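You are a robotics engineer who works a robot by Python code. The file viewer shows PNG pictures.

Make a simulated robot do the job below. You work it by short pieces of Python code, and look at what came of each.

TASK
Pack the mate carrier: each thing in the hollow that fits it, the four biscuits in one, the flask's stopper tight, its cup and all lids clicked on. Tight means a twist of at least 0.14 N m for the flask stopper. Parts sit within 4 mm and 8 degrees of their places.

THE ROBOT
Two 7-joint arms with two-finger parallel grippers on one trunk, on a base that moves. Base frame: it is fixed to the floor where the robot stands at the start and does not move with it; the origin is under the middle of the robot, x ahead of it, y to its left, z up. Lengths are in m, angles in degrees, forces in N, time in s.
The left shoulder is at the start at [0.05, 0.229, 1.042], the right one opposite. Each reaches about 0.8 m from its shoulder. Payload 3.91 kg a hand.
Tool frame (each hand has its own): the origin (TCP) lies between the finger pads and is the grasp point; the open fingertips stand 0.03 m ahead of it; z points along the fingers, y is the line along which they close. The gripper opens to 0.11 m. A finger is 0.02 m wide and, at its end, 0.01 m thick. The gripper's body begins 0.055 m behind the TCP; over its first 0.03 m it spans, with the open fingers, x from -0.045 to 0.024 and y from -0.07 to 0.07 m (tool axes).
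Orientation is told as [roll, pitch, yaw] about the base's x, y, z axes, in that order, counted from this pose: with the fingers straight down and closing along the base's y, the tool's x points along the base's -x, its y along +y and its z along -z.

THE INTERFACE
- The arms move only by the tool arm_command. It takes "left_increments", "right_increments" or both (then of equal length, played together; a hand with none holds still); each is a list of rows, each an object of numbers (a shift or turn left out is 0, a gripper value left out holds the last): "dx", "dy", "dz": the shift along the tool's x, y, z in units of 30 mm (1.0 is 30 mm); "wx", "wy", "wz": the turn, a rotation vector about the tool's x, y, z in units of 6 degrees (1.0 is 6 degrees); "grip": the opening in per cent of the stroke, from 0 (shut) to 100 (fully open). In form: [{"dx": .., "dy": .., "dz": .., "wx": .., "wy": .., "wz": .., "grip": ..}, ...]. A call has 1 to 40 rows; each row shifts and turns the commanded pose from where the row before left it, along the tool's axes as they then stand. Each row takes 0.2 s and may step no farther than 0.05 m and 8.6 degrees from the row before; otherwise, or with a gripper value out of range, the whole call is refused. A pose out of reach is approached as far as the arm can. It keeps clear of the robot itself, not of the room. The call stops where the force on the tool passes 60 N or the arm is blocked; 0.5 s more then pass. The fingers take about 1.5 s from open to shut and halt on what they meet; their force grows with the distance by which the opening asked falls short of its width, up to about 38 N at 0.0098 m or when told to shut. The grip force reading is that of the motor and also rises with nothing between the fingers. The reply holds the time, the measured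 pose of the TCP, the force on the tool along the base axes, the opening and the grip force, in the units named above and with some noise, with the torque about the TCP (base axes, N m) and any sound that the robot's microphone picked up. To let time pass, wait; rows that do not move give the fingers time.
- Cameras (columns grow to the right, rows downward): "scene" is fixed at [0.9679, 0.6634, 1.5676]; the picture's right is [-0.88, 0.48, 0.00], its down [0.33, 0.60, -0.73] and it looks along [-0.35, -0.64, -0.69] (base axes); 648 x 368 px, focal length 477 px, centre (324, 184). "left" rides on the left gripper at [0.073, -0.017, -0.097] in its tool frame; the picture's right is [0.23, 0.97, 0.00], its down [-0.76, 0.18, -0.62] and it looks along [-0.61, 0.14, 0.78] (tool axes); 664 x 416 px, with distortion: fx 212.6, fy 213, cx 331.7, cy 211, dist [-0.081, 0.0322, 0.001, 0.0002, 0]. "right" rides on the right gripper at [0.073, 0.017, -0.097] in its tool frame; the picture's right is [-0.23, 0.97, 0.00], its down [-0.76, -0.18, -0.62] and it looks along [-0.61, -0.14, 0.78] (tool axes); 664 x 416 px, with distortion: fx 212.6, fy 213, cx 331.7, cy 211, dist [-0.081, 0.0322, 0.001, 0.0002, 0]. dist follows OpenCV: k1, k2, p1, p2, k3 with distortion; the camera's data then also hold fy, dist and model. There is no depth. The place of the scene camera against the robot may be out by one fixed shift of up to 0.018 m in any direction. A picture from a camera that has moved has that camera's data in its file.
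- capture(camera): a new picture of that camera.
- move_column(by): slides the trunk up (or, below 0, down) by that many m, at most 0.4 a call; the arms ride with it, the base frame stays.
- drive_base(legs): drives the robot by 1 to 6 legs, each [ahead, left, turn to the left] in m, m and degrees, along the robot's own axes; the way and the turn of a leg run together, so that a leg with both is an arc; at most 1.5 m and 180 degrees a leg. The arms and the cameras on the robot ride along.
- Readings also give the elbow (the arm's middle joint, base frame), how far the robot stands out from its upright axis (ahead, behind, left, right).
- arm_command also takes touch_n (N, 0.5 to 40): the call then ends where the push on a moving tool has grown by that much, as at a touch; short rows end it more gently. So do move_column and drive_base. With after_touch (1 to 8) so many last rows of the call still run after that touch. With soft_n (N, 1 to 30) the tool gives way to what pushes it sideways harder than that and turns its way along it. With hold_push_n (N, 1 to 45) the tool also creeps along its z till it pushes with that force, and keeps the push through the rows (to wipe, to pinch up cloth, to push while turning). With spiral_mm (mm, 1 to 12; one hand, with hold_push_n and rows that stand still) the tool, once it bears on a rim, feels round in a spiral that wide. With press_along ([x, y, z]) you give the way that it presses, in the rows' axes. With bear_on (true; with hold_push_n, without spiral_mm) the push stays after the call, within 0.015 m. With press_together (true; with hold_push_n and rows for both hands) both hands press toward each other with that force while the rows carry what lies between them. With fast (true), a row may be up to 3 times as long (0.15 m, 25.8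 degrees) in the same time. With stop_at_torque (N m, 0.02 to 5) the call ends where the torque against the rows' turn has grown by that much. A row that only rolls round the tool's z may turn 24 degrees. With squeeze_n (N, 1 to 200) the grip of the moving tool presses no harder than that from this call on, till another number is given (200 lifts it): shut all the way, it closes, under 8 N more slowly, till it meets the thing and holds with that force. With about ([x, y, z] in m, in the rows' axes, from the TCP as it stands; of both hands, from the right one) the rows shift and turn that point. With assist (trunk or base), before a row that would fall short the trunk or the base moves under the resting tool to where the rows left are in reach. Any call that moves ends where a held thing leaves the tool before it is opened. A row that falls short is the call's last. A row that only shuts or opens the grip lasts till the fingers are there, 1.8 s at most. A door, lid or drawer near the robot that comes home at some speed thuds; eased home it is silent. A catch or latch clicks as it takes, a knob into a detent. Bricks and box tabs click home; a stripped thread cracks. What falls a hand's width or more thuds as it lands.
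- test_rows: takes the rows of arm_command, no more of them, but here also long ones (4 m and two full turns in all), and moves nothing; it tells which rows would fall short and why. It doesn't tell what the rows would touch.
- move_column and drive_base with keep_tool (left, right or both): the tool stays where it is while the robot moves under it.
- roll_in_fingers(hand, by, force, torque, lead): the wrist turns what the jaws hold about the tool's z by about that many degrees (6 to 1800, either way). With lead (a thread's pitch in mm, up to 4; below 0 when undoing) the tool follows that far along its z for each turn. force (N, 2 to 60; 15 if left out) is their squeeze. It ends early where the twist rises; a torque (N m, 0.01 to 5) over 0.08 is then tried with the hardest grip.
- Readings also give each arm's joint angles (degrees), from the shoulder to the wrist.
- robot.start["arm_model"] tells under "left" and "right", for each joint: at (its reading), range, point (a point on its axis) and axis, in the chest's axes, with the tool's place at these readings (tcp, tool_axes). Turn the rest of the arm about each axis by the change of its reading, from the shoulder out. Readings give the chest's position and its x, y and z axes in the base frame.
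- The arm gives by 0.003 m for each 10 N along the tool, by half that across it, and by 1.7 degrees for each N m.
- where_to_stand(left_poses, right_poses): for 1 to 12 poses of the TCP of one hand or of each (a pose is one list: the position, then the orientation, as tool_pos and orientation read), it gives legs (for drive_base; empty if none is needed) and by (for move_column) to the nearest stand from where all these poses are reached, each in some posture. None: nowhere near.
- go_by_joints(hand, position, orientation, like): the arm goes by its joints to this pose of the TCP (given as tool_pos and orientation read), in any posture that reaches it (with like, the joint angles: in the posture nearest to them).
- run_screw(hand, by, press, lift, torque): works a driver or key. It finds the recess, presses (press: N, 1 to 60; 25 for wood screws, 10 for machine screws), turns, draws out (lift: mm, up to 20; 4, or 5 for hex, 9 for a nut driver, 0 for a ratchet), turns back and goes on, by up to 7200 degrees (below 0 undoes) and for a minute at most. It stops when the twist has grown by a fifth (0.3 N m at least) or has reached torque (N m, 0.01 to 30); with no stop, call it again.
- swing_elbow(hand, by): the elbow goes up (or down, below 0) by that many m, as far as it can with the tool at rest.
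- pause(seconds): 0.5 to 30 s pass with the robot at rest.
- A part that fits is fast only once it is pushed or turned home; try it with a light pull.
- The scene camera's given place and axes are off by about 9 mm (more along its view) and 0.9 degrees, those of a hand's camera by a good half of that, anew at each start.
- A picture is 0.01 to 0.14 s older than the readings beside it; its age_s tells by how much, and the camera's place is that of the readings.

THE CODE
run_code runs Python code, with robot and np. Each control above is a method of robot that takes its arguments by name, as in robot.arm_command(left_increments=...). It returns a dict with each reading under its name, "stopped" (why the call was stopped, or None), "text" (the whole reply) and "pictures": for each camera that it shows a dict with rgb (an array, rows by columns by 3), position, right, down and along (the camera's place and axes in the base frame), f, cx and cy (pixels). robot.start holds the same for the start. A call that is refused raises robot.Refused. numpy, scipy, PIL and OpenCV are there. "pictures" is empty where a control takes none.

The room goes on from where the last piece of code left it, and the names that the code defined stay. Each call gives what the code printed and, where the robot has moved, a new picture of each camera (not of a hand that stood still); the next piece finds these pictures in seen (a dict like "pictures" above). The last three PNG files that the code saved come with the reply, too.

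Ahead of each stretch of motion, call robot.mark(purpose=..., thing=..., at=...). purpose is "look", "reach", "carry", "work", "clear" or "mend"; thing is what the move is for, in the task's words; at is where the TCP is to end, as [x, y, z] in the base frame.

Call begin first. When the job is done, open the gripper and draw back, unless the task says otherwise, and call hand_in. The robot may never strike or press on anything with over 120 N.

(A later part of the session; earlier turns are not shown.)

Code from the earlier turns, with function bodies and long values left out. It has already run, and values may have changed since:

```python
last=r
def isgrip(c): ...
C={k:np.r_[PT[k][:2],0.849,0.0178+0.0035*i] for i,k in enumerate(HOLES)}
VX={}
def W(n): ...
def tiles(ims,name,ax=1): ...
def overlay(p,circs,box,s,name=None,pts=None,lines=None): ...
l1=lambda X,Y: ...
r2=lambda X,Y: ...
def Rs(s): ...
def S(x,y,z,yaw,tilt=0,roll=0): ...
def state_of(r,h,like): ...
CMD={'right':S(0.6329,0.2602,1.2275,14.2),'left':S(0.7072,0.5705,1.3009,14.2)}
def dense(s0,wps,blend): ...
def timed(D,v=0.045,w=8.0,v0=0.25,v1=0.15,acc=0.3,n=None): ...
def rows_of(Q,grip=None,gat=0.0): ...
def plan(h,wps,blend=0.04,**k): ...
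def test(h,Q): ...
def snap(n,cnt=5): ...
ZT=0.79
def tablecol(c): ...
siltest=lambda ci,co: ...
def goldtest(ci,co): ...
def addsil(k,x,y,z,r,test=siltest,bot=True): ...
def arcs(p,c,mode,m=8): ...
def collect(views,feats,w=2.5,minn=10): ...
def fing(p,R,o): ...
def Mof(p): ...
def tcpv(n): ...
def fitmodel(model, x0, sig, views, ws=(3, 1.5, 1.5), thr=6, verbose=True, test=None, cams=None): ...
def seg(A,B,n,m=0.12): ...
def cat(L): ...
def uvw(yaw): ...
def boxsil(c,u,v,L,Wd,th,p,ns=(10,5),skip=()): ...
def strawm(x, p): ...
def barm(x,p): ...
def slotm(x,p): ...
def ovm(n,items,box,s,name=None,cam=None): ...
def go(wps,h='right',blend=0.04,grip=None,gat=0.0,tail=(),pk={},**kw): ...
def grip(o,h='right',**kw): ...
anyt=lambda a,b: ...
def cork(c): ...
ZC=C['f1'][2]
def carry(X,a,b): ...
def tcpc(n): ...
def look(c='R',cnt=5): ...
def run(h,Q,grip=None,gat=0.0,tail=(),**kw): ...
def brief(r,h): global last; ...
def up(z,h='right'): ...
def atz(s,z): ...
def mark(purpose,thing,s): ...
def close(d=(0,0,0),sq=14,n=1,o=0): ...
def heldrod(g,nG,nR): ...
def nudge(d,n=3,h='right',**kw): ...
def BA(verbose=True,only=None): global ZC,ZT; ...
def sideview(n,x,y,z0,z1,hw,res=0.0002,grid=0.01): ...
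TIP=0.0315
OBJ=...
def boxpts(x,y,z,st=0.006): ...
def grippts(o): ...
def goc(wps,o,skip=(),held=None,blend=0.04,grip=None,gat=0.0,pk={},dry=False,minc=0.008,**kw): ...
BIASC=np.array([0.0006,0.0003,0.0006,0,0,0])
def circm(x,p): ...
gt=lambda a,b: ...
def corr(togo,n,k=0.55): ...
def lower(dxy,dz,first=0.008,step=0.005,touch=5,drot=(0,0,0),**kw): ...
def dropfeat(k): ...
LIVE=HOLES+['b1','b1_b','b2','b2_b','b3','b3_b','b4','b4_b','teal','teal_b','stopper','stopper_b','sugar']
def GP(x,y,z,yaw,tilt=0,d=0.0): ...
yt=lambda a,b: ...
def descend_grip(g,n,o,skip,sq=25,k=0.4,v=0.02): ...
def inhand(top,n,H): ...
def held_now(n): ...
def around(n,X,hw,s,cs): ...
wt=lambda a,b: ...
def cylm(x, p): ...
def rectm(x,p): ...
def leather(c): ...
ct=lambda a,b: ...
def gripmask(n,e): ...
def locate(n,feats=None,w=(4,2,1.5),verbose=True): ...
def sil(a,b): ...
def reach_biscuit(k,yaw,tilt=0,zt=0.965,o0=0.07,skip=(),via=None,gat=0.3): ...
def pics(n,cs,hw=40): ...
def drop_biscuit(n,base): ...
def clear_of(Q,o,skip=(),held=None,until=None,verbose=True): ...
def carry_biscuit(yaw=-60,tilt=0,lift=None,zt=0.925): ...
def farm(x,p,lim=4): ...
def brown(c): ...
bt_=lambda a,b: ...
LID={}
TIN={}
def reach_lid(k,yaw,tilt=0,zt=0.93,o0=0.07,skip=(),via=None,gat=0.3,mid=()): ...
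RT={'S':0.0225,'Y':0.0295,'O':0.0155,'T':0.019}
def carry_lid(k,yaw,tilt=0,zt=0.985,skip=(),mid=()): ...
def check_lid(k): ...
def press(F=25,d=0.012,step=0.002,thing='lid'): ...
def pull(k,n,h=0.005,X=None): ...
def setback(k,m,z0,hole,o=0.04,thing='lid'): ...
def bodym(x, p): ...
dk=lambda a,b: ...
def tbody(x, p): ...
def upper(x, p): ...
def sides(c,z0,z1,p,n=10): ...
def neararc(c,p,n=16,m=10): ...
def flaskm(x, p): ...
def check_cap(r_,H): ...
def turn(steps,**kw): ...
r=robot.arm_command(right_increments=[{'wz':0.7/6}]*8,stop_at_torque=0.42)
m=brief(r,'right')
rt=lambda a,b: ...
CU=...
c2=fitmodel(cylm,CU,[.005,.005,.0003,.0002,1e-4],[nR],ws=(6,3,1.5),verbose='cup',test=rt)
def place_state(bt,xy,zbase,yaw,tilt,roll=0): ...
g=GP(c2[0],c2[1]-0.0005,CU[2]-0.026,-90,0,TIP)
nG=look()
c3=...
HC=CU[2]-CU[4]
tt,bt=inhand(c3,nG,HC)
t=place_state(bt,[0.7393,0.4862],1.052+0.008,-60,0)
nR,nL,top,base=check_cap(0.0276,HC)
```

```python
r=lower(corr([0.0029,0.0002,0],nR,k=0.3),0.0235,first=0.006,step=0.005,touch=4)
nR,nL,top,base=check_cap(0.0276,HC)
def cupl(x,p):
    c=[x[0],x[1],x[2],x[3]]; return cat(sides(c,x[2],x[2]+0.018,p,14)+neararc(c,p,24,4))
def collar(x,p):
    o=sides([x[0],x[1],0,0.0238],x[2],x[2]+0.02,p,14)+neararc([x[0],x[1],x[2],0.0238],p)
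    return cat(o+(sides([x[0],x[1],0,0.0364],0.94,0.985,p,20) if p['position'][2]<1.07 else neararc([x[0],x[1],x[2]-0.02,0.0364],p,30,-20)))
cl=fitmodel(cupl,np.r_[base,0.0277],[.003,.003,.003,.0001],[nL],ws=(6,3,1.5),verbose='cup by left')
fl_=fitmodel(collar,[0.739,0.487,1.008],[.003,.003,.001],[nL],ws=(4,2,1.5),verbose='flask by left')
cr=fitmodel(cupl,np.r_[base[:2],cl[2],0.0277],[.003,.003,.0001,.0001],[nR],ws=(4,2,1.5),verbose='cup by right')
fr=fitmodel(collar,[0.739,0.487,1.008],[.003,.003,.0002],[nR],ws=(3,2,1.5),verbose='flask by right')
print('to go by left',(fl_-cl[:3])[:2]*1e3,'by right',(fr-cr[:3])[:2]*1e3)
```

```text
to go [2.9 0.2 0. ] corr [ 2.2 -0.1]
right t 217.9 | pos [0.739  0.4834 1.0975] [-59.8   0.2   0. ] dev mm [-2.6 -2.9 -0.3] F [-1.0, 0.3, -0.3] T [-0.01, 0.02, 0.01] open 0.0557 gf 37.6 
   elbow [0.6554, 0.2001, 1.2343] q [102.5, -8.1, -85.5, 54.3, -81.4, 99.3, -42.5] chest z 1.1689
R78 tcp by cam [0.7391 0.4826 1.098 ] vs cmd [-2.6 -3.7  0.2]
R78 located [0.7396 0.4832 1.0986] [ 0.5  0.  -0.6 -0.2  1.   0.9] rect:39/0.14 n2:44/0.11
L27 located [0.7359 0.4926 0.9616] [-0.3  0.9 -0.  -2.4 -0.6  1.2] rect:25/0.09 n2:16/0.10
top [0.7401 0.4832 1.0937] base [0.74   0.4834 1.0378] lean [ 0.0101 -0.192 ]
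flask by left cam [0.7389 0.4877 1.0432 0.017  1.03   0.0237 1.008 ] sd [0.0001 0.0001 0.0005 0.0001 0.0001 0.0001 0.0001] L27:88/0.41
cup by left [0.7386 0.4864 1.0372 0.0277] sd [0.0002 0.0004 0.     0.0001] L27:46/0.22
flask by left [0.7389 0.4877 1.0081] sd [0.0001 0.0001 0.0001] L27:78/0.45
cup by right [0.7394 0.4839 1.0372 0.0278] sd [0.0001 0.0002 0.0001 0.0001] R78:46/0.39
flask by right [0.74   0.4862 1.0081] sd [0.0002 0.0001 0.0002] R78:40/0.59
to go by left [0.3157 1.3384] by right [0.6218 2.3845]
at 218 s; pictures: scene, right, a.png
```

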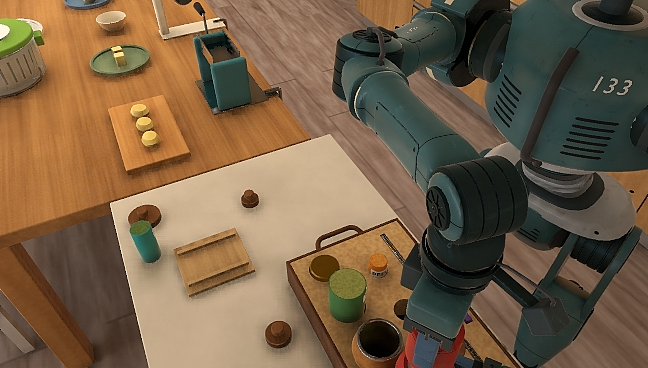

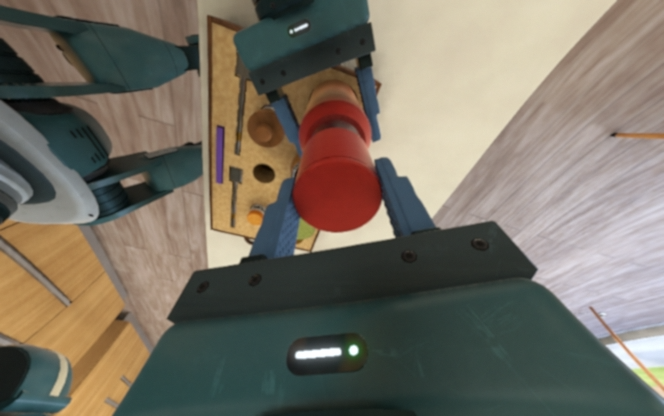

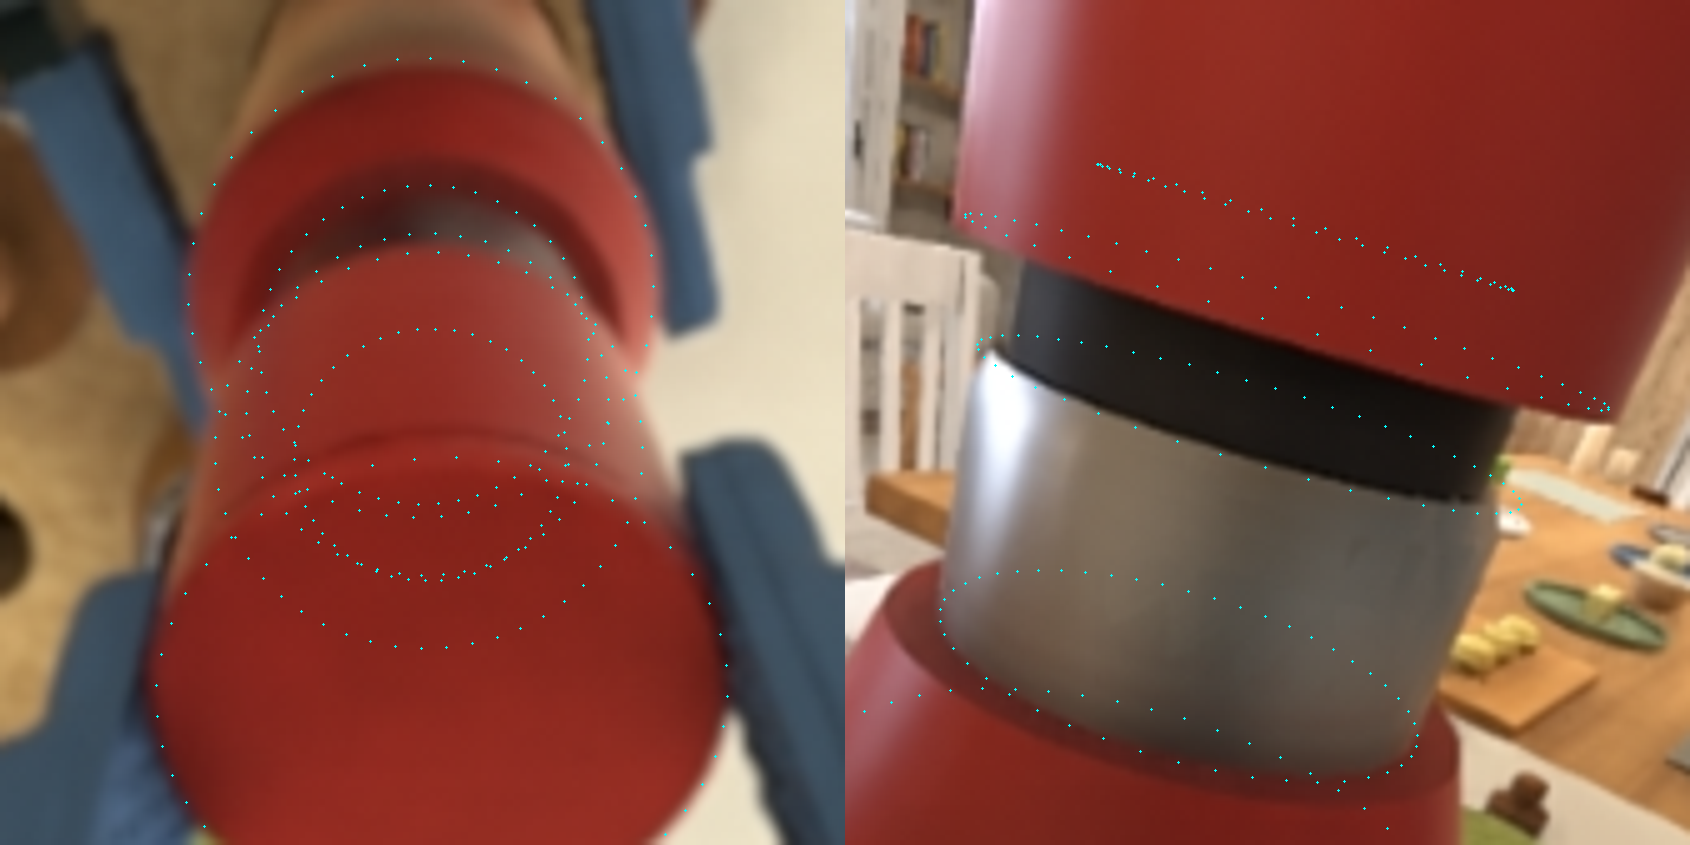

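```python
r=lower(np.array([0.0004,0.0016]),0.033,first=0.005,step=0.004,touch=5)
nR,nL,top,base=check_cap(0.0276,HC); print('base above shoulder mm',(base[2]-0.0006-1.008)*1e3, r['left_contact_force'])
```

```text
right t 220.5 | pos [0.7399 0.4856 1.0684] [-59.8   0.1   0.1] dev mm [-2.1 -2.3  3.6] F [-1.2, -0.5, -0.7] T [0.02, 0.08, 0.0] open 0.0557 gf 37.4 
   elbow [0.6607, 0.1969, 1.2219] q [99.7, -7.9, -87.1, 55.6, -82.8, 96.7, -41.8] chest z 1.1689
   >> heard: snap
   >> stopped in row 9 (right hand): the force on the tool changed by as much as was asked; the commanded pose now lies on the row's line, as far along as the tool got
R79 tcp by cam [0.7386 0.4862 1.0674] vs cmd [-3.5 -1.8 -1. ]
R79 located [0.7395 0.4865 1.0686] [ 0.8  0.6 -1.  -1.   1.7 -1. ] rect:42/0.15 n2:45/0.13
L28 located [0.736  0.4928 0.9616] [-0.2  0.9 -0.1 -2.6 -0.8  1.1] rect:25/0.08 n2:16/0.10
top [0.7399 0.4865 1.0638] base [0.7398 0.4866 1.0079] lean [ 0.1143 -0.0532]
flask by left cam [0.7388 0.4882 1.0432 0.0169 1.0295 0.024  1.0073] sd [0.0001 0.0001 0.0005 0.0001 0.0005 0.0001 0.0005] L28:34/0.35
base above shoulder mm -0.713220997452968 [0.7, 0.3, 0.6]
at 220 s; pictures: scene, right, a.png
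```

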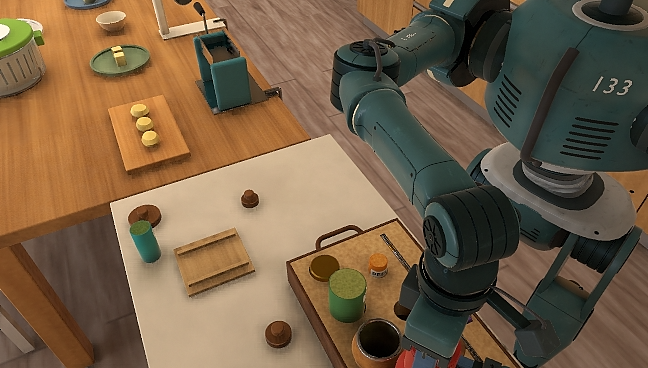

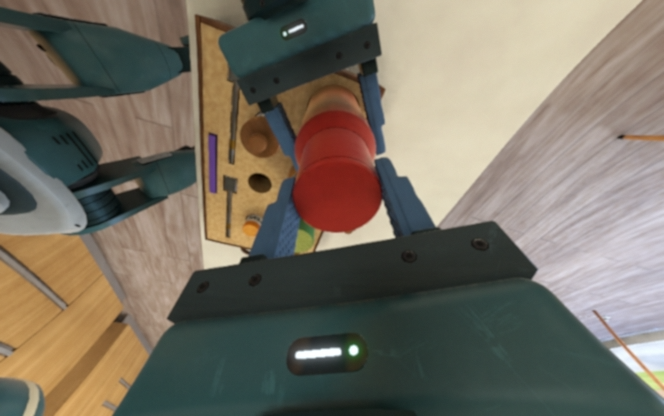

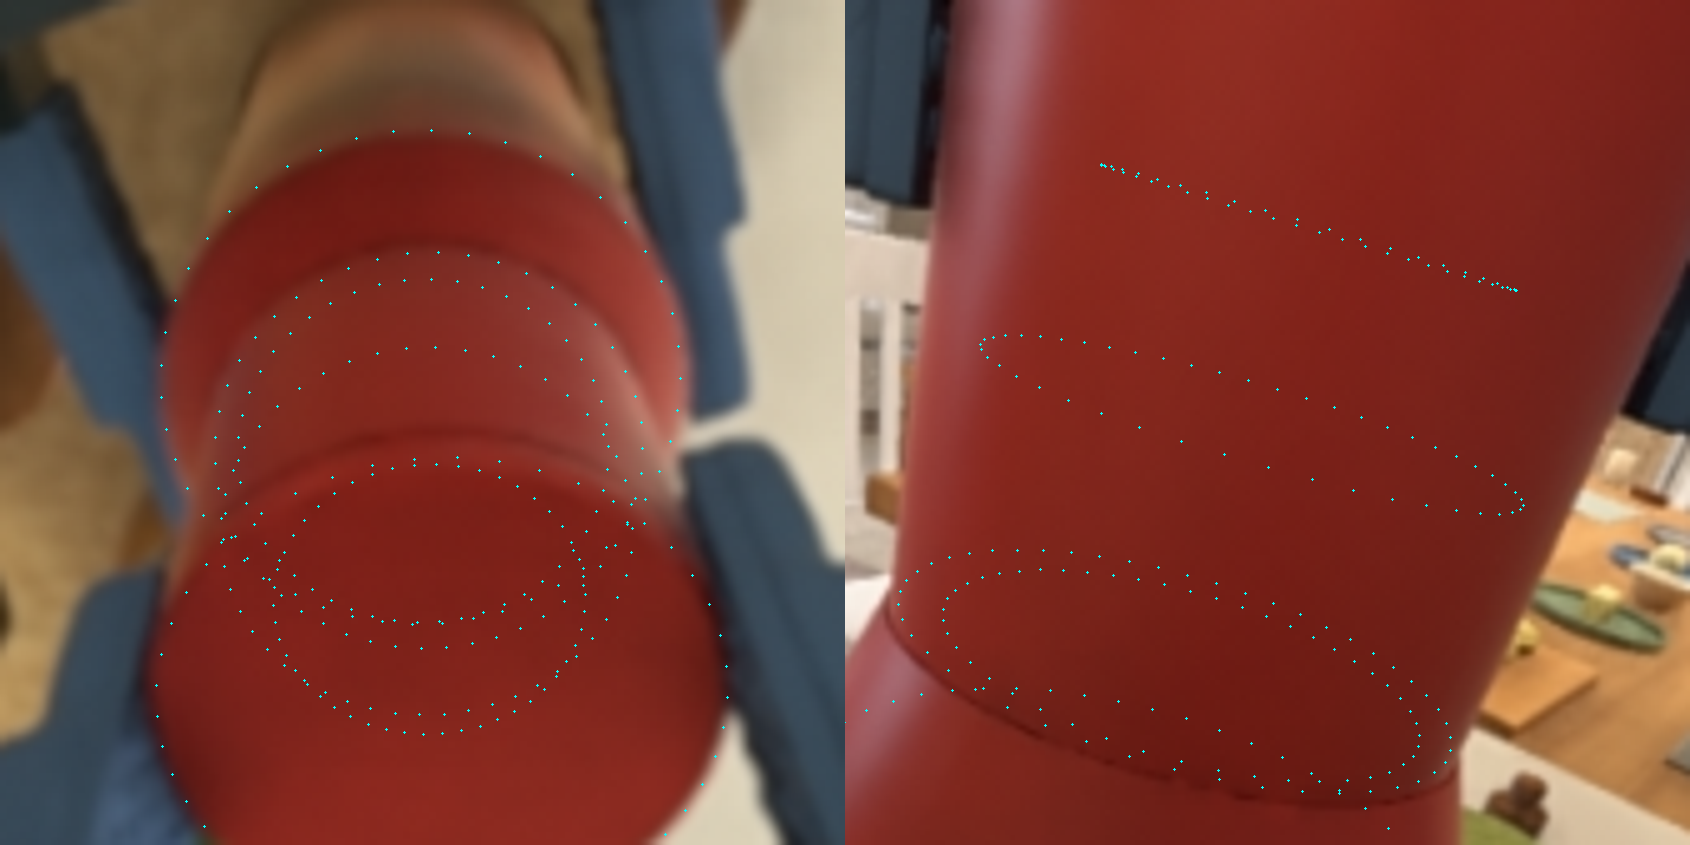

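```python
mark('work','flask cup',CMD['right'])
nudge([0,0,0.0014],n=2,tail=[{'dz':0}]*3)
nR,nL,top,base=check_cap(0.0276,HC)
```

```text
right t 221.6 | pos [0.7421 0.4857 1.0686] [-59.6   0.1   0.4] dev mm [ 0.1 -2.2 -1.2] F [-3.3, -1.2, -4.0] T [-0.04, 0.19, 0.03] open 0.0557 gf 37.5 
   elbow [0.6606, 0.1986, 1.2195] q [99.7, -8.3, -87.0, 54.7, -82.7, 96.9, -42.4] chest z 1.1689
   >> left_mean force: [2.33, 1.2, 0.54]
   >> right_mean force: [-3.03, -1.11, -3.81]
R80 tcp by cam [0.7402 0.4863 1.068 ] vs cmd [-1.8 -1.6 -1.8]
R80 located [0.7407 0.4869 1.0689] [ 0.6  0.2 -1.  -0.2  0.7 -0.2] rect:41/0.14 n2:47/0.13
L29 located [0.7367 0.4936 0.9619] [-0.2  0.6  0.4 -2.6 -1.9  1.1] rect:24/0.12 n2:16/0.09
top [0.7411 0.4869 1.0641] base [0.7408 0.4869 1.0082] lean [0.3885 0.0101]
flask by left cam [0.7394 0.4891 1.0432 0.0169 1.0295 0.024  1.0065] sd [0.0001 0.0001 0.0005 0.0001 0.0005 0.0001 0.0002] L29:38/0.45
at 222 s; pictures: scene, left, a.png
```

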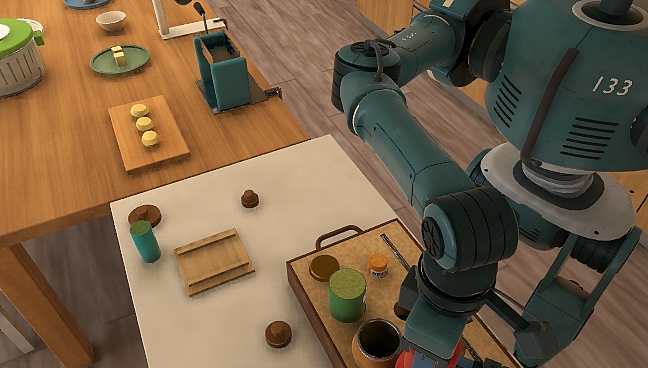

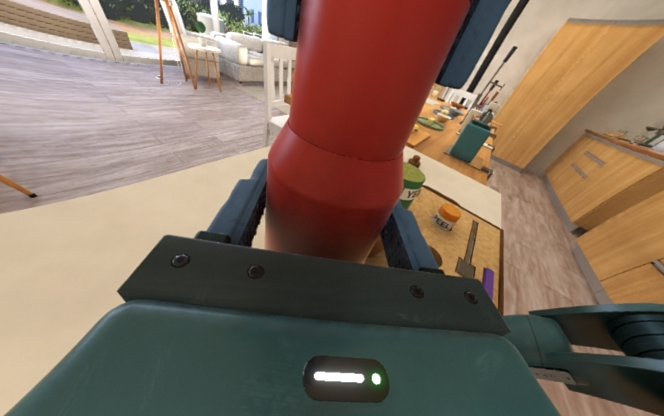

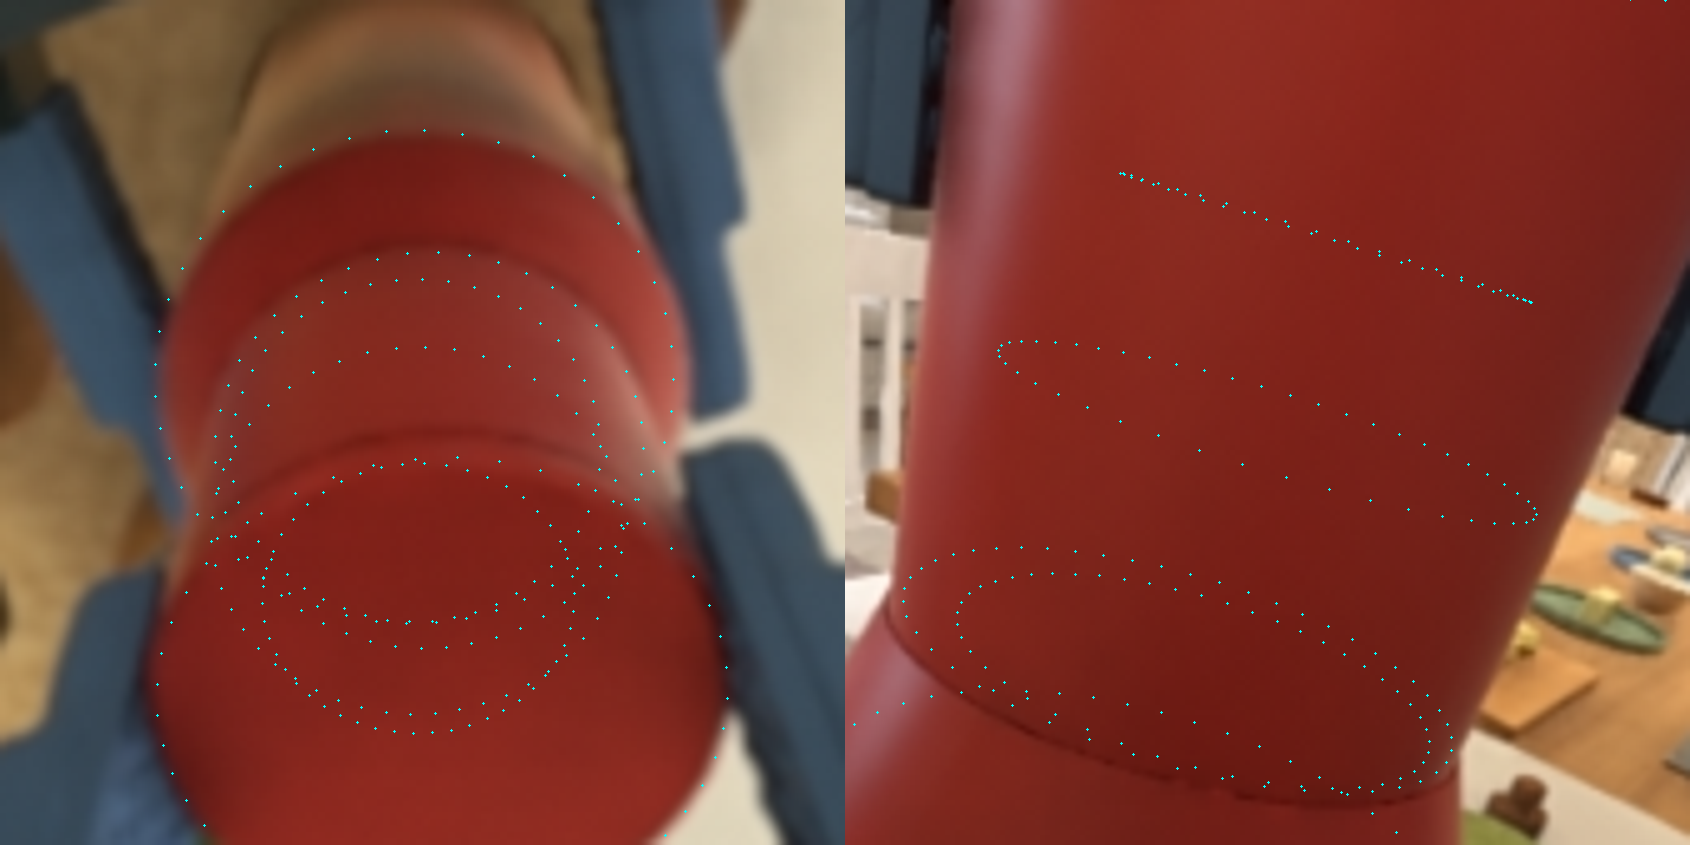

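```python
OBJ['neck']=(*C['f4'][:2],0.028,1.065)
for k in 'OTY':
    addsil('lid'+k,*LID[k][:4],lambda ci,co:tablecol(co)&brown(ci)); C['lid'+k][3]+=0.0003; C['lid'+k+'_b'][3]+=0.0003; LIVE+=['lid'+k,'lid'+k+'_b']
mark('clear','flask cup',up(1.12))
r=robot.arm_command(right_increments=[{'grip':0.074/0.11*100},{'dz':0}],left_increments=[{'dz':0},{'grip':92}]); brief(r,'right'); brief(r,'left')
TE=fitmodel(cylm,np.r_[C['teal'],ZT],[.003,.003,.002,.001,.0003],['S0','R3','L1','R63','R64'],ws=(2,1.5),verbose='teal',test=anyt)
g=GP(TE[0],TE[1],0.870,-35,-19,0.014)
QR=goc([up(1.135),atz(g,1.03)+[-0.03,0.05,0,0,0,0],atz(g,g[2]+0.048)],0.074,skip=['neck'],blend=[(0.025,0.08),(0.12,0.1)],dry=True)
n=len(QR)-1; QL=plan('left',[S(0.597,0.695,0.99,125,80)],n=11); QL=np.vstack([QL,np.tile(QL[-1],(n-11,1))])
tx=robot.test_rows(right_increments=rows_of(np.vstack([QR,g])),left_increments=rows_of(np.vstack([QL,QL[-1]])))['text']; assert tx=='every row is in reach',tx
assert r['left_opening']>0.09 and r['right_opening']>0.07
mark('reach','mint tin',g)
r=robot.arm_command(right_increments=rows_of(QR,0.058,0.4),left_increments=rows_of(QL))
CMD['right']=QR[-1].copy(); CMD['left']=QL[-1].copy(); brief(r,'right'); brief(r,'left')
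nR=look(); locate(nR); nL=look('L'); locate(nL); nS=look('S')
t2=fitmodel(cylm,TE,[.004,.004,.0003,.0002,1e-4],[nR],ws=(4,2,1.5),verbose='teal'); print('shift',t2-TE)
```

```text
right t 223.7 | pos [0.7405 0.4857 1.069 ] [-59.6   0.1   0.3] dev mm [-1.5 -2.2 -0.8] F [0.1, 0.2, -0.4] T [0.03, -0.01, -0.01] open 0.0738 gf 0.0 
   elbow [0.6609, 0.1971, 1.22] q [99.7, -8.2, -87.0, 55.0, -82.7, 96.8, -42.2] chest z 1.1689
   >> left_mean force: [0.3, 0.58, -0.36]
   >> right_mean force: [-0.31, -0.33, 0.16]
left t 223.7 | pos [0.7374 0.4902 0.9616] [123.5  88.    1.2] dev mm [ 3.9 -2.8 -1.1] F [0.0, -0.3, 0.4] T [-0.02, 0.01, 0.0] open 0.1008 gf 0.2 
   elbow [0.4036, 0.7857, 1.1085] q [74.4, 53.4, -106.7, 98.1, 35.0, 31.5, -144.9] chest z 1.1689
   >> left_mean force: [0.3, 0.58, -0.36]
   >> right_mean force: [-0.31, -0.33, 0.16]
teal [ 0.9954 -0.0273  0.8826  0.0185  0.7994] sd [0.0001 0.0001 0.0002 0.0001 0.0002] S0:63/0.35 R3:62/0.59 L1:55/0.32 R63:59/0.48 R64:58/0.45
clearance: ['teal 24mm@[ 0.99 -0.02  0.93]', 'flask 36mm@[0.74 0.49 1.08]', 'lidY 82mm@[ 0.99 -0.02  0.93]', 'carrier 118mm@[ 0.99 -0.02  0.93]']
19 every row is in reach
right t 227.6 | pos [ 0.9935 -0.0255  0.9281] [-34.9 -18.9  -0. ] dev mm [ 1.3 -1.1 -3.7] F [0.0, 0.3, -0.3] T [-0.03, -0.01, -0.01] open 0.0575 gf 0.1 
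   elbow [0.6584, -0.0831, 1.1501] q [86.0, 45.9, -95.5, 53.7, -103.9, 71.8, -119.2] chest z 1.169
left t 227.6 | pos [0.5988 0.6929 0.9882] [125.9  80.2  -1.1] dev mm [ 1.8 -2.1 -1.8] F [-0.7, -0.8, -0.6] T [0.0, 0.02, 0.02] open 0.1008 gf 0.0 
   elbow [0.229, 0.8143, 1.1625] q [90.8, 87.7, -118.4, 98.1, 1.8, 57.2, -116.0] chest z 1.169
R81 tcp by cam [ 0.9915 -0.0247  0.929 ] vs cmd [-0.7 -0.3 -2.8]
R81 located [ 0.9927 -0.0248  0.9289] [0.7 0.3 0.8 0.1 0.5 0.3] teal:16/0.32 lidY:24/0.48 lidY_b:14/0.90
L30 located [0.5979 0.6962 0.9877] [-0.9  1.9 -0.1 -3.2  0.5 -0. ] rect:63/0.11 n2:29/0.40 lidO:13/0.23 lidO_b:21/0.14 lidY_b:11/0.23
teal [ 0.9952 -0.0273  0.8825  0.0187  0.7994] sd [0.0001 0.0001 0.0002 0.0001 0.0001] R81:55/0.49
shift [-0.0002 -0.0001 -0.0001  0.0002  0.    ]
at 228 s; pictures: scene, right, left
```

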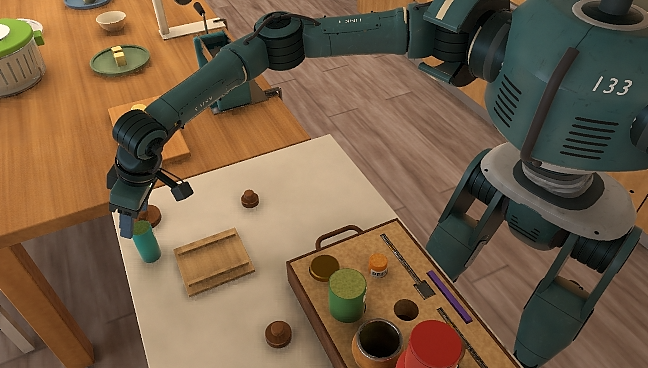

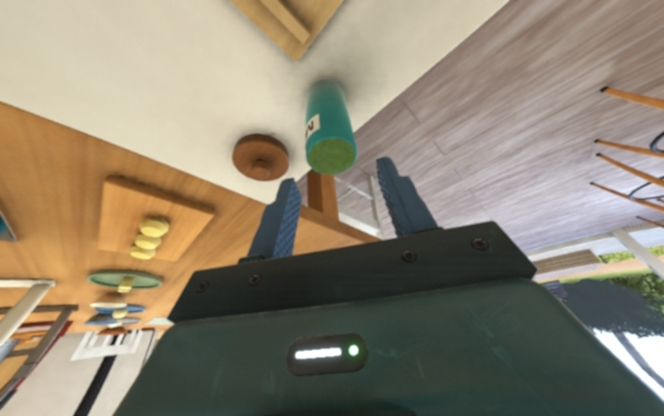

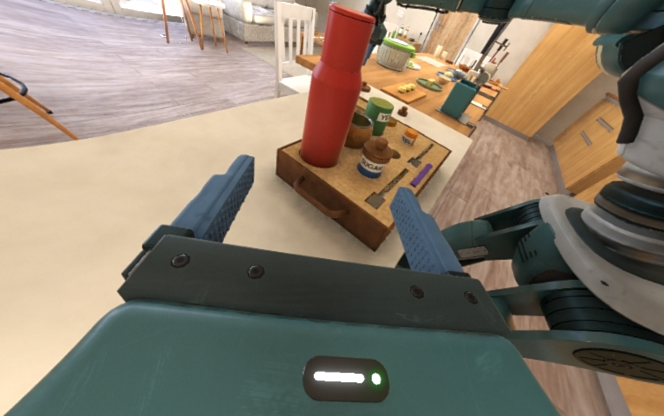

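```python
g[2]+=0.005
descend_grip(g,nR,0.058,['teal'],sq=22); dropfeat('teal')
nG=look(); locate(nG)
t2=fitmodel(cylm,t2,[.003,.003,.0005,.0003,1e-4],[nG],ws=(4,2,1.5),verbose='teal held')
tt,bt=inhand(t2,nG,0.8826-0.7987); ovm(nG,[(cylm,t2)],(260,80,420,250),6,'c.png')
assert 0.033<last['right_opening']<0.04
t=place_state(bt,C['n2'],ZC+0.012,-35,-19)
clear_of(np.array([t,t-[0,0,0.062,0,0,0]]),0.052,['teal'])
mark('carry','mint tin',t-[0,0,0.062,0,0,0])
goc([up(1.035),atz(t,1.035),t],0.038,skip=['teal'],held=(0.019,bt),blend=[(0.12,0.18),(0.06,0.05)])
nR=look(); locate(nR); nL=look('L'); VX[nL]=VX['L30']; nS=look('S')
top,base=held_now(nR); print('top',top,'base',base,'hole',C['n2'])
t3=fitmodel(cylm,np.r_[top,t2[3],base[2]],[.003,.003,.0005,.0001,5e-4],[nR,nL,nS],ws=(2,1.5),verbose='now')
cs=[np.r_[base,0.0188],np.r_[top,0.0188],C['n2']]
overlay(W(nR),cs,(260,80,420,250),6,'a.png')
tiles([around(nL,(top+base)/2,40,10,cs),around(nS,(top+base)/2,40,10,cs)],'b.png')
```

```text
clearance: ['lidY 48mm@[ 0.99 -0.02  0.89]', 'carrier 107mm@[ 0.99 -0.02  0.89]', 'lidO 172mm@[ 0.99 -0.02  0.89]', 'lidT 196mm@[ 0.99 -0.02  0.89]']
right t 230.1 | pos [ 0.9926 -0.0258  0.8874] [-35.2 -19.    0. ] dev mm [ 0.7 -1.5 -1.4] F [-0.7, -0.9, 0.0] T [-0.02, 0.0, 0.04] open 0.0379 gf 21.5 
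   elbow [0.6624, -0.0791, 1.1327] q [81.7, 44.5, -95.8, 51.4, -104.4, 67.3, -118.7] chest z 1.169
   >> left_mean force: [0.09, 0.03, 0.12]
   >> right_mean force: [0.12, -0.12, 0.1]
R82 tcp by cam [ 0.9916 -0.0252  0.8885] vs cmd [-0.3 -0.9 -0.3]
R82 located [ 0.9919 -0.0257  0.8876] [-0.2 -0.3  1.   1.6  0.4  0.6] lidY:22/0.77 lidY_b:11/0.92
teal held [ 0.9953 -0.0278  0.8825  0.0186  0.7994] sd [0.0002 0.0002 0.0002 0.0001 0.0001] R82:47/0.55
in hand top [-2.1  0.3  6.1] base [25.1  0.3 85.5]
clearance: ['carrier 6mm@[0.65 0.35 0.9 ]', 'gourd 17mm@[0.65 0.35 0.92]', 'sugar 22mm@[0.65 0.35 0.9 ]', 'orange 36mm@[0.65 0.35 0.9 ]']
clearance: ['carrier 13mm@[0.65 0.35 0.96]', 'yerba 22mm@[0.68 0.31 1.03]', 'gourd 35mm@[0.65 0.35 0.96]', 'sugar 49mm@[0.65 0.35 0.96]']
right t 234.0 | pos [0.647  0.3427 0.9569] [-35.2 -19.   -0.1] dev mm [ 0.4 -3.4 -1.1] F [1.0, -0.7, 0.1] T [0.0, 0.02, 0.03] open 0.0378 gf 21.8 
   elbow [0.6923, 0.0997, 1.1965] q [95.7, 11.0, -101.2, 110.7, -98.1, 94.8, -31.3] chest z 1.1693
R83 tcp by cam [0.6454 0.3437 0.9583] vs cmd [-1.2 -2.4  0.2]
R83 located [0.6458 0.344  0.9576] [ 0.4 -0.7  0.4 -1.   0.5 -0.5] rect:45/0.12 n2:25/0.31 lidO:15/0.28 lidO_b:20/0.37
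top [0.6492 0.3419 0.9525] base [0.6494 0.3417 0.8686] hole [0.6496 0.3436 0.8565 0.0207]
now [0.65   0.3415 0.9523 0.0187 0.8679] sd [0.0001 0.0001 0.0002 0.0001 0.0003] R83:45/0.57 L31:34/0.53 S33:40/0.53
at 234 s; pictures: scene, right, c.png, a.png, b.png
```

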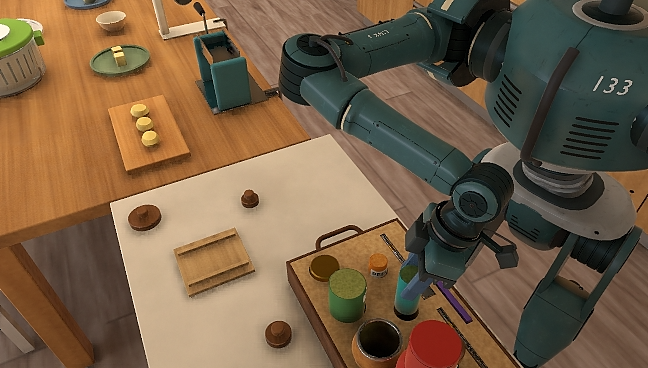

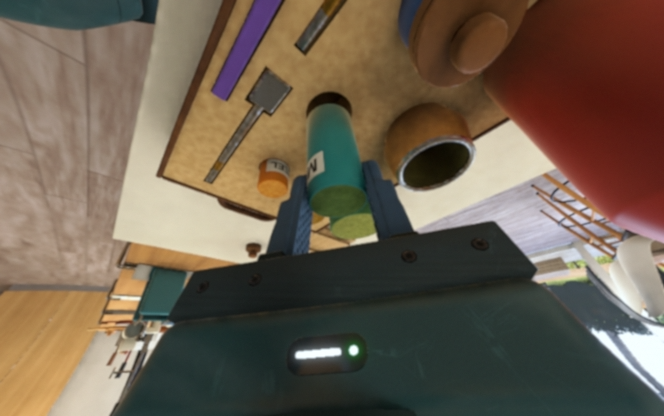

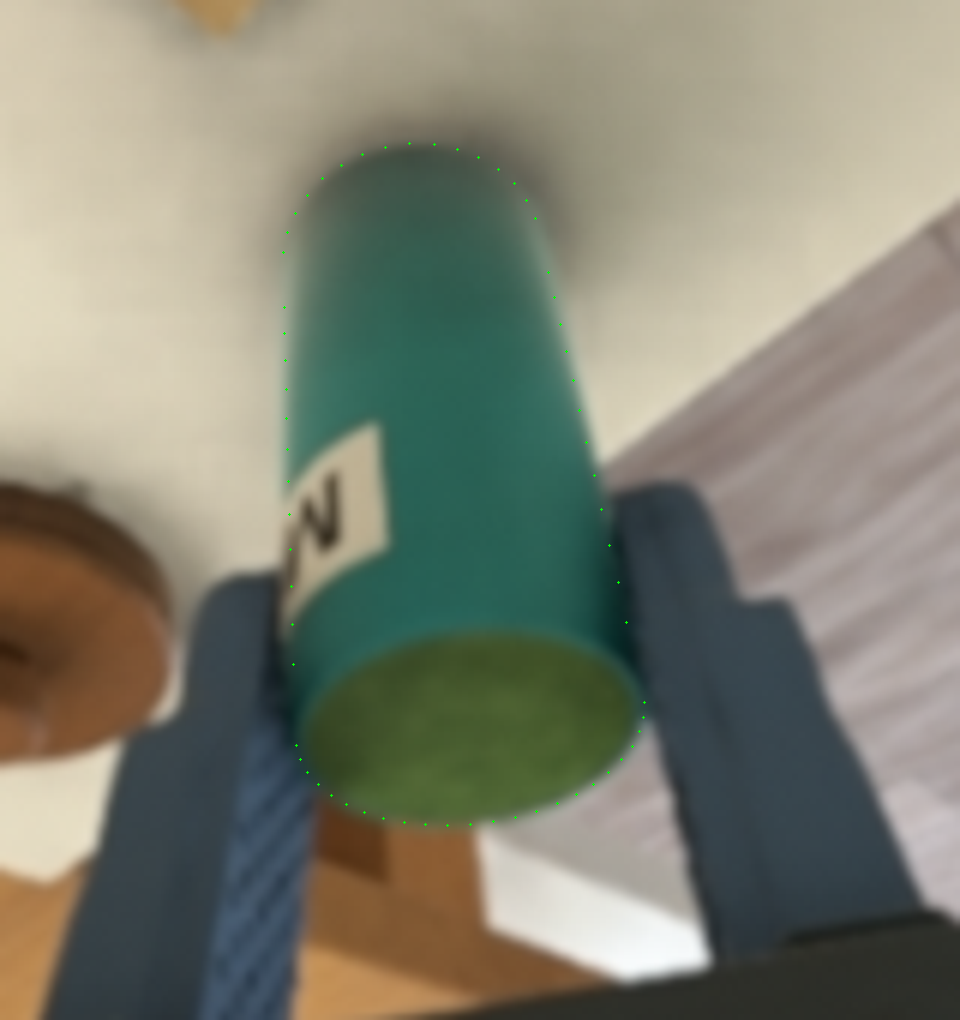

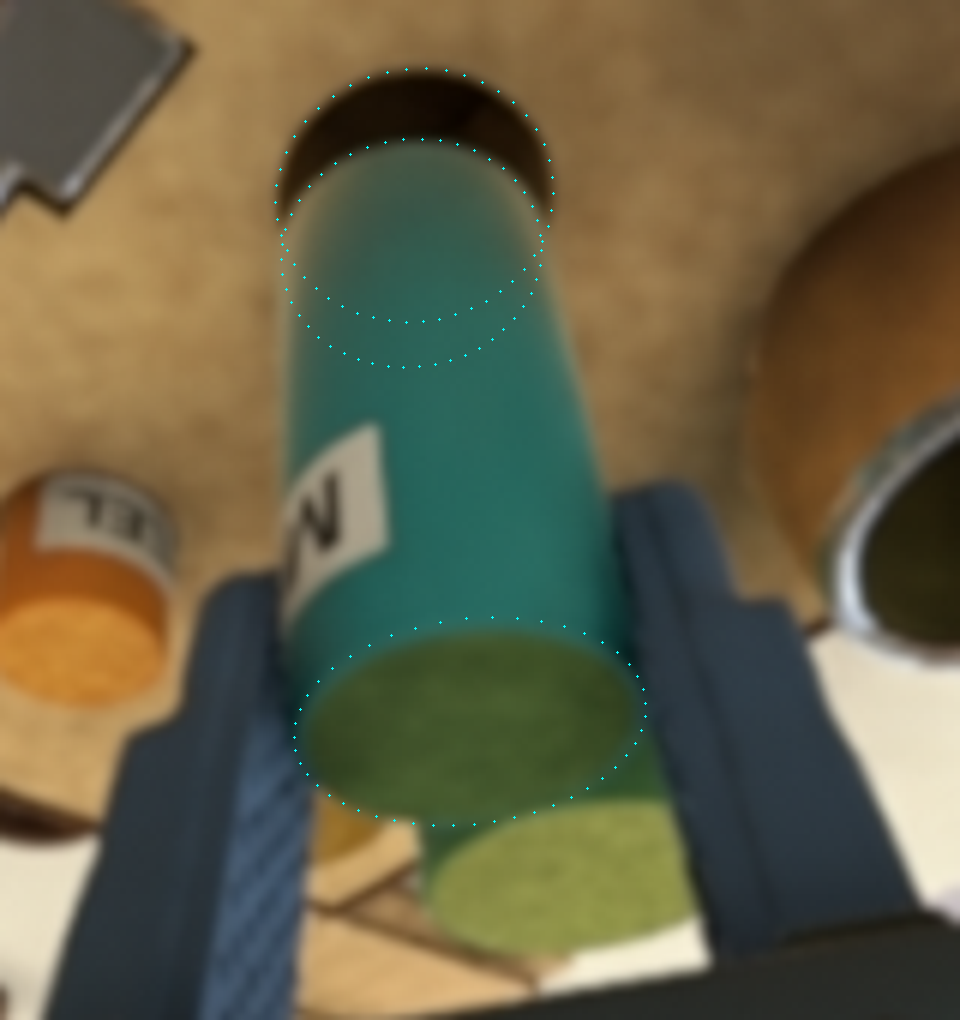

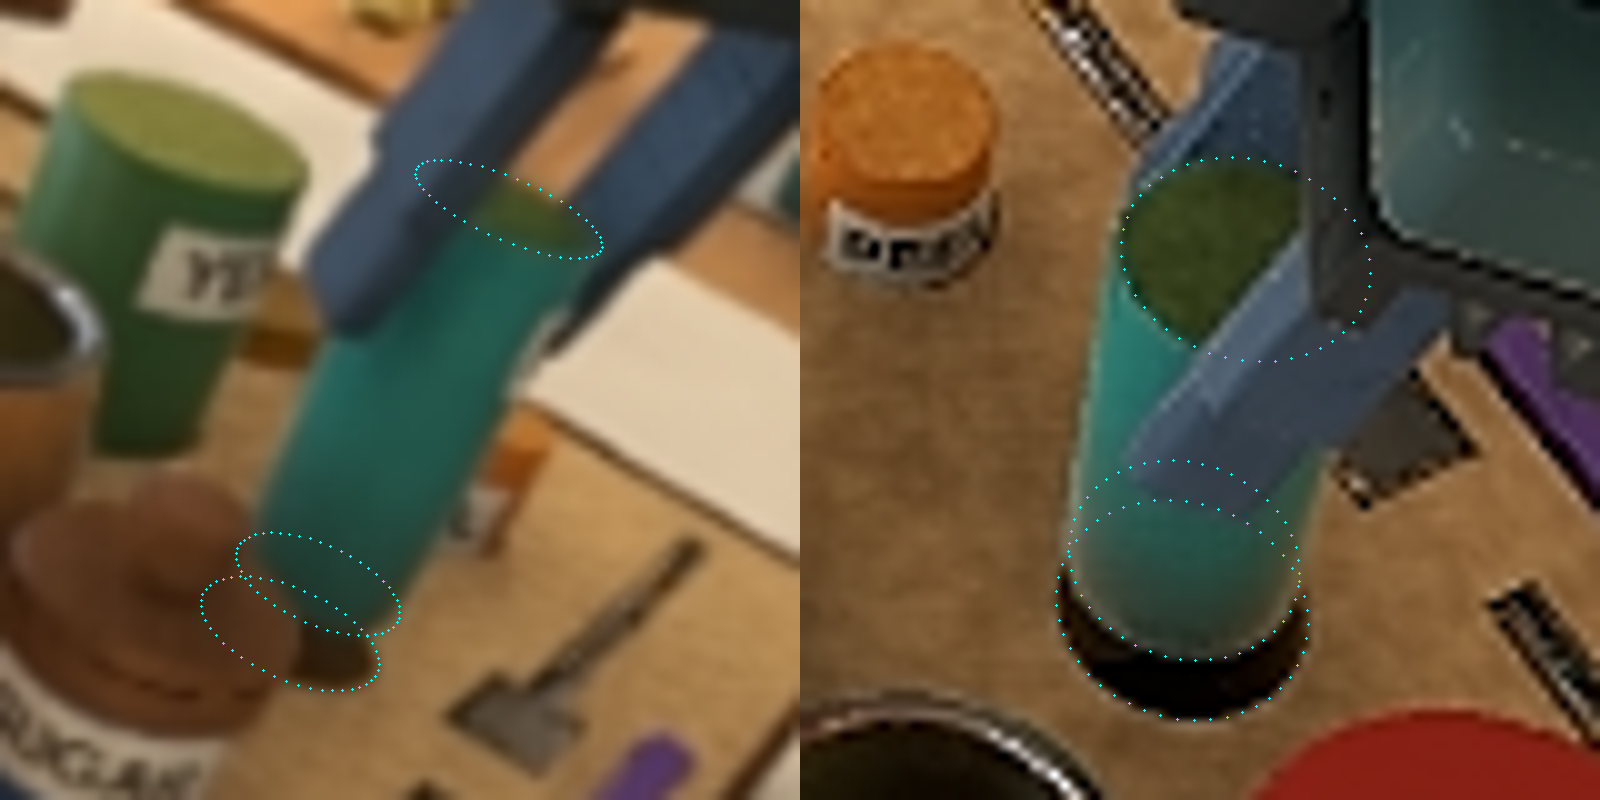

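```python
t=CMD['right'].copy(); t[2]-=base[2]-(ZC-0.05); mark('carry','mint tin',t)
r=lower(corr(C['n2'][:3]-base,nR),base[2]-(ZC-0.05)+0.003,touch=6)
nR=look(); dropfeat('n2'); locate(nR); top,base=held_now(nR); print(top,base,ZC-base[2])
```

```text
to go [  0.2   1.9 -12.1] corr [-0.   0.9]
right t 237.6 | pos [0.6455 0.346  0.8959] [-35.2 -19.    0. ] dev mm [-1.1 -1.   3. ] F [-0.3, 0.5, 0.1] T [-0.03, -0.02, 0.04] open 0.0378 gf 22.5 
   elbow [0.6964, 0.1121, 1.1597] q [89.6, 9.0, -107.1, 107.7, -105.4, 90.3, -29.8] chest z 1.1693
   >> stopped in row 14 (right hand): the force on the tool changed by as much as was asked; the commanded pose now lies on the row's line, as far along as the tool got
R84 tcp by cam [0.6452 0.3473 0.8958] vs cmd [-1.3  0.4 -0. ]
R84 located [0.6446 0.3474 0.8956] [-0.4 -0.3 -0.3  0.8  0.4 -1.2] rect:40/0.15
[0.648  0.3454 0.8905] [0.6481 0.345  0.8066] 0.049844901869193325
at 238 s; pictures: scene, right
```

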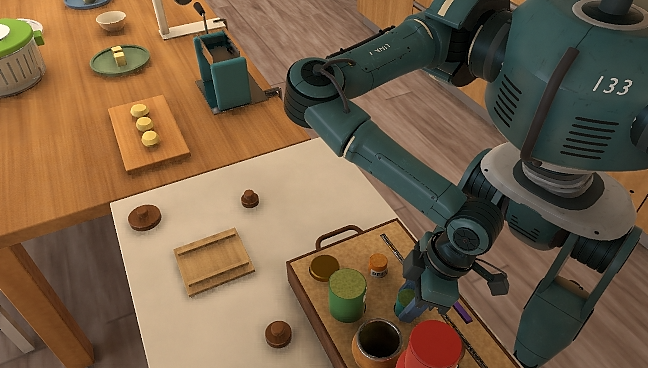

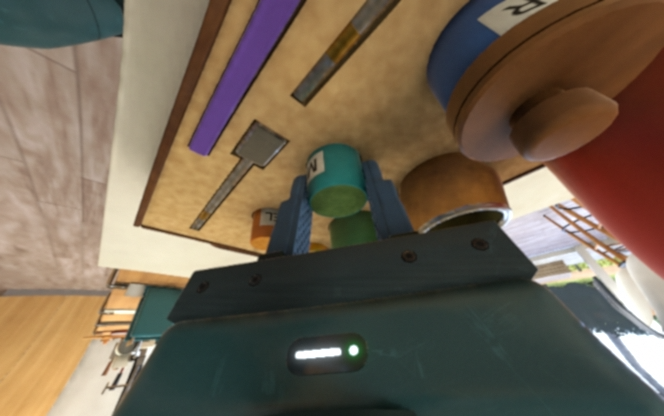

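```python
print(LID,RT,TIN,OBJ,sep='\n')
TIN['T']=np.r_[top[:2],top[2],0.0188]; topT=top.copy()
OBJ['teal']=(*C['n2'][:2],0.019,0.892)
L=LID['T']
for yaw,tilt in [(-35,-19),(-35,-10),(-35,0),(-20,0),(-10,0)]:
    g=GP(L[0],L[1],0.8195,yaw,tilt,TIP-0.0065+0.009*np.sin(np.radians(abs(tilt))))
    print(yaw,tilt,g)
    goc([up(0.975),atz(g,0.975),g],0.052,skip=['lidT','teal'],blend=[(0.04,0.05),(0.08,0.06)],dry=True)
```

```text
{'S': array([ 0.6817, -0.1256,  0.8108,  0.0258,  0.7987]), 'T': array([0.8456, 0.254 , 0.8109, 0.0224, 0.7986]), 'O': array([ 0.7663, -0.071 ,  0.8106,  0.0187,  0.7985]), 'Y': array([ 0.9828, -0.1315,  0.8097,  0.0327,  0.7987])}
{'S': 0.0225, 'Y': 0.0295, 'O': 0.0155, 'T': 0.019}
{'S': array([0.6526, 0.4439, 0.8987, 0.0216]), 'Y': array([0.7331, 0.2898, 0.9213, 0.029 ]), 'O': array([0.6479, 0.2531, 0.8861, 0.0154])}
{'gourd': (np.float64(0.7352438737585072), np.float64(0.38562251658454166), 0.039, 0.905), 'yerba': (np.float64(0.7318694957135191), np.float64(0.2905726690475348), 0.0295, 0.922), 'sugar': (np.float64(0.6531817505591748), np.float64(0.4437082914468579), 0.026, 0.918), 'orange': (np.float64(0.6463872366548955), np.float64(0.25356319049397974), 0.0155, 0.885), 'teal': (0.9953, -0.0273, 0.019, 0.883), 'flask': (np.float64(0.7388259142066512), np.float64(0.48755667553270665), 0.0365, 1.008), 'neck': (np.float64(0.7388259142066512), np.float64(0.48755667553270665), 0.028, 1.065), 'lidO': (np.float64(0.7662839149721041), np.float64(-0.07103097397124407), np.float64(0.01866908613459516), 0.826), 'lidT': (np.float64(0.8456226617860495), np.float64(0.2540312665407892), np.float64(0.02236323354650256), 0.826), 'lidY': (np.float64(0.9828484152746897), np.float64(-0.13147752093322243), np.float64(0.03270499124563226), 0.826), 'bisc': (np.float64(0.7288636795222722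), np.float64(0.2055341789929622), 0.026, 0.867)}
-35 -19 [  0.8388   0.2595   0.8465 -35.     -19.       0.    ]
clearance: ['gourd -4mm@[0.84 0.26 0.85]', 'yerba -4mm@[0.84 0.26 0.86]', 'carrier 12mm@[0.65 0.35 0.9 ]', 'sugar 26mm@[0.65 0.35 0.9 ]']
12 every row is in reach
-35 -10 [  0.8424   0.257    0.8463 -35.     -10.       0.    ]
clearance: ['yerba -3mm@[0.84 0.26 0.85]', 'gourd 11mm@[0.84 0.26 0.85]', 'carrier 12mm@[0.65 0.35 0.9 ]', 'sugar 26mm@[0.65 0.35 0.9 ]']
12 every row is in reach
-35 0 [  0.8462   0.2543   0.8451 -35.       0.       0.    ]
clearance: ['yerba 3mm@[0.85 0.25 0.85]', 'carrier 12mm@[0.65 0.35 0.9 ]', 'gourd 17mm@[0.65 0.35 0.93]', 'sugar 26mm@[0.65 0.35 0.9 ]']
12 every row is in reach
-20 0 [  0.8462   0.2543   0.8451 -20.       0.       0.    ]
clearance: ['yerba 3mm@[0.85 0.25 0.85]', 'carrier 12mm@[0.65 0.35 0.9 ]', 'gourd 17mm@[0.65 0.35 0.93]', 'sugar 26mm@[0.65 0.35 0.9 ]']
12 every row is in reach
-10 0 [  0.8462   0.2543   0.8451 -10.       0.       0.    ]
clearance: ['yerba 3mm@[0.85 0.25 0.85]', 'carrier 12mm@[0.65 0.35 0.9 ]', 'gourd 17mm@[0.65 0.35 0.93]', 'sugar 26mm@[0.65 0.35 0.9 ]']
12 every row is in reach
at 238 s; pictures: scene
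```

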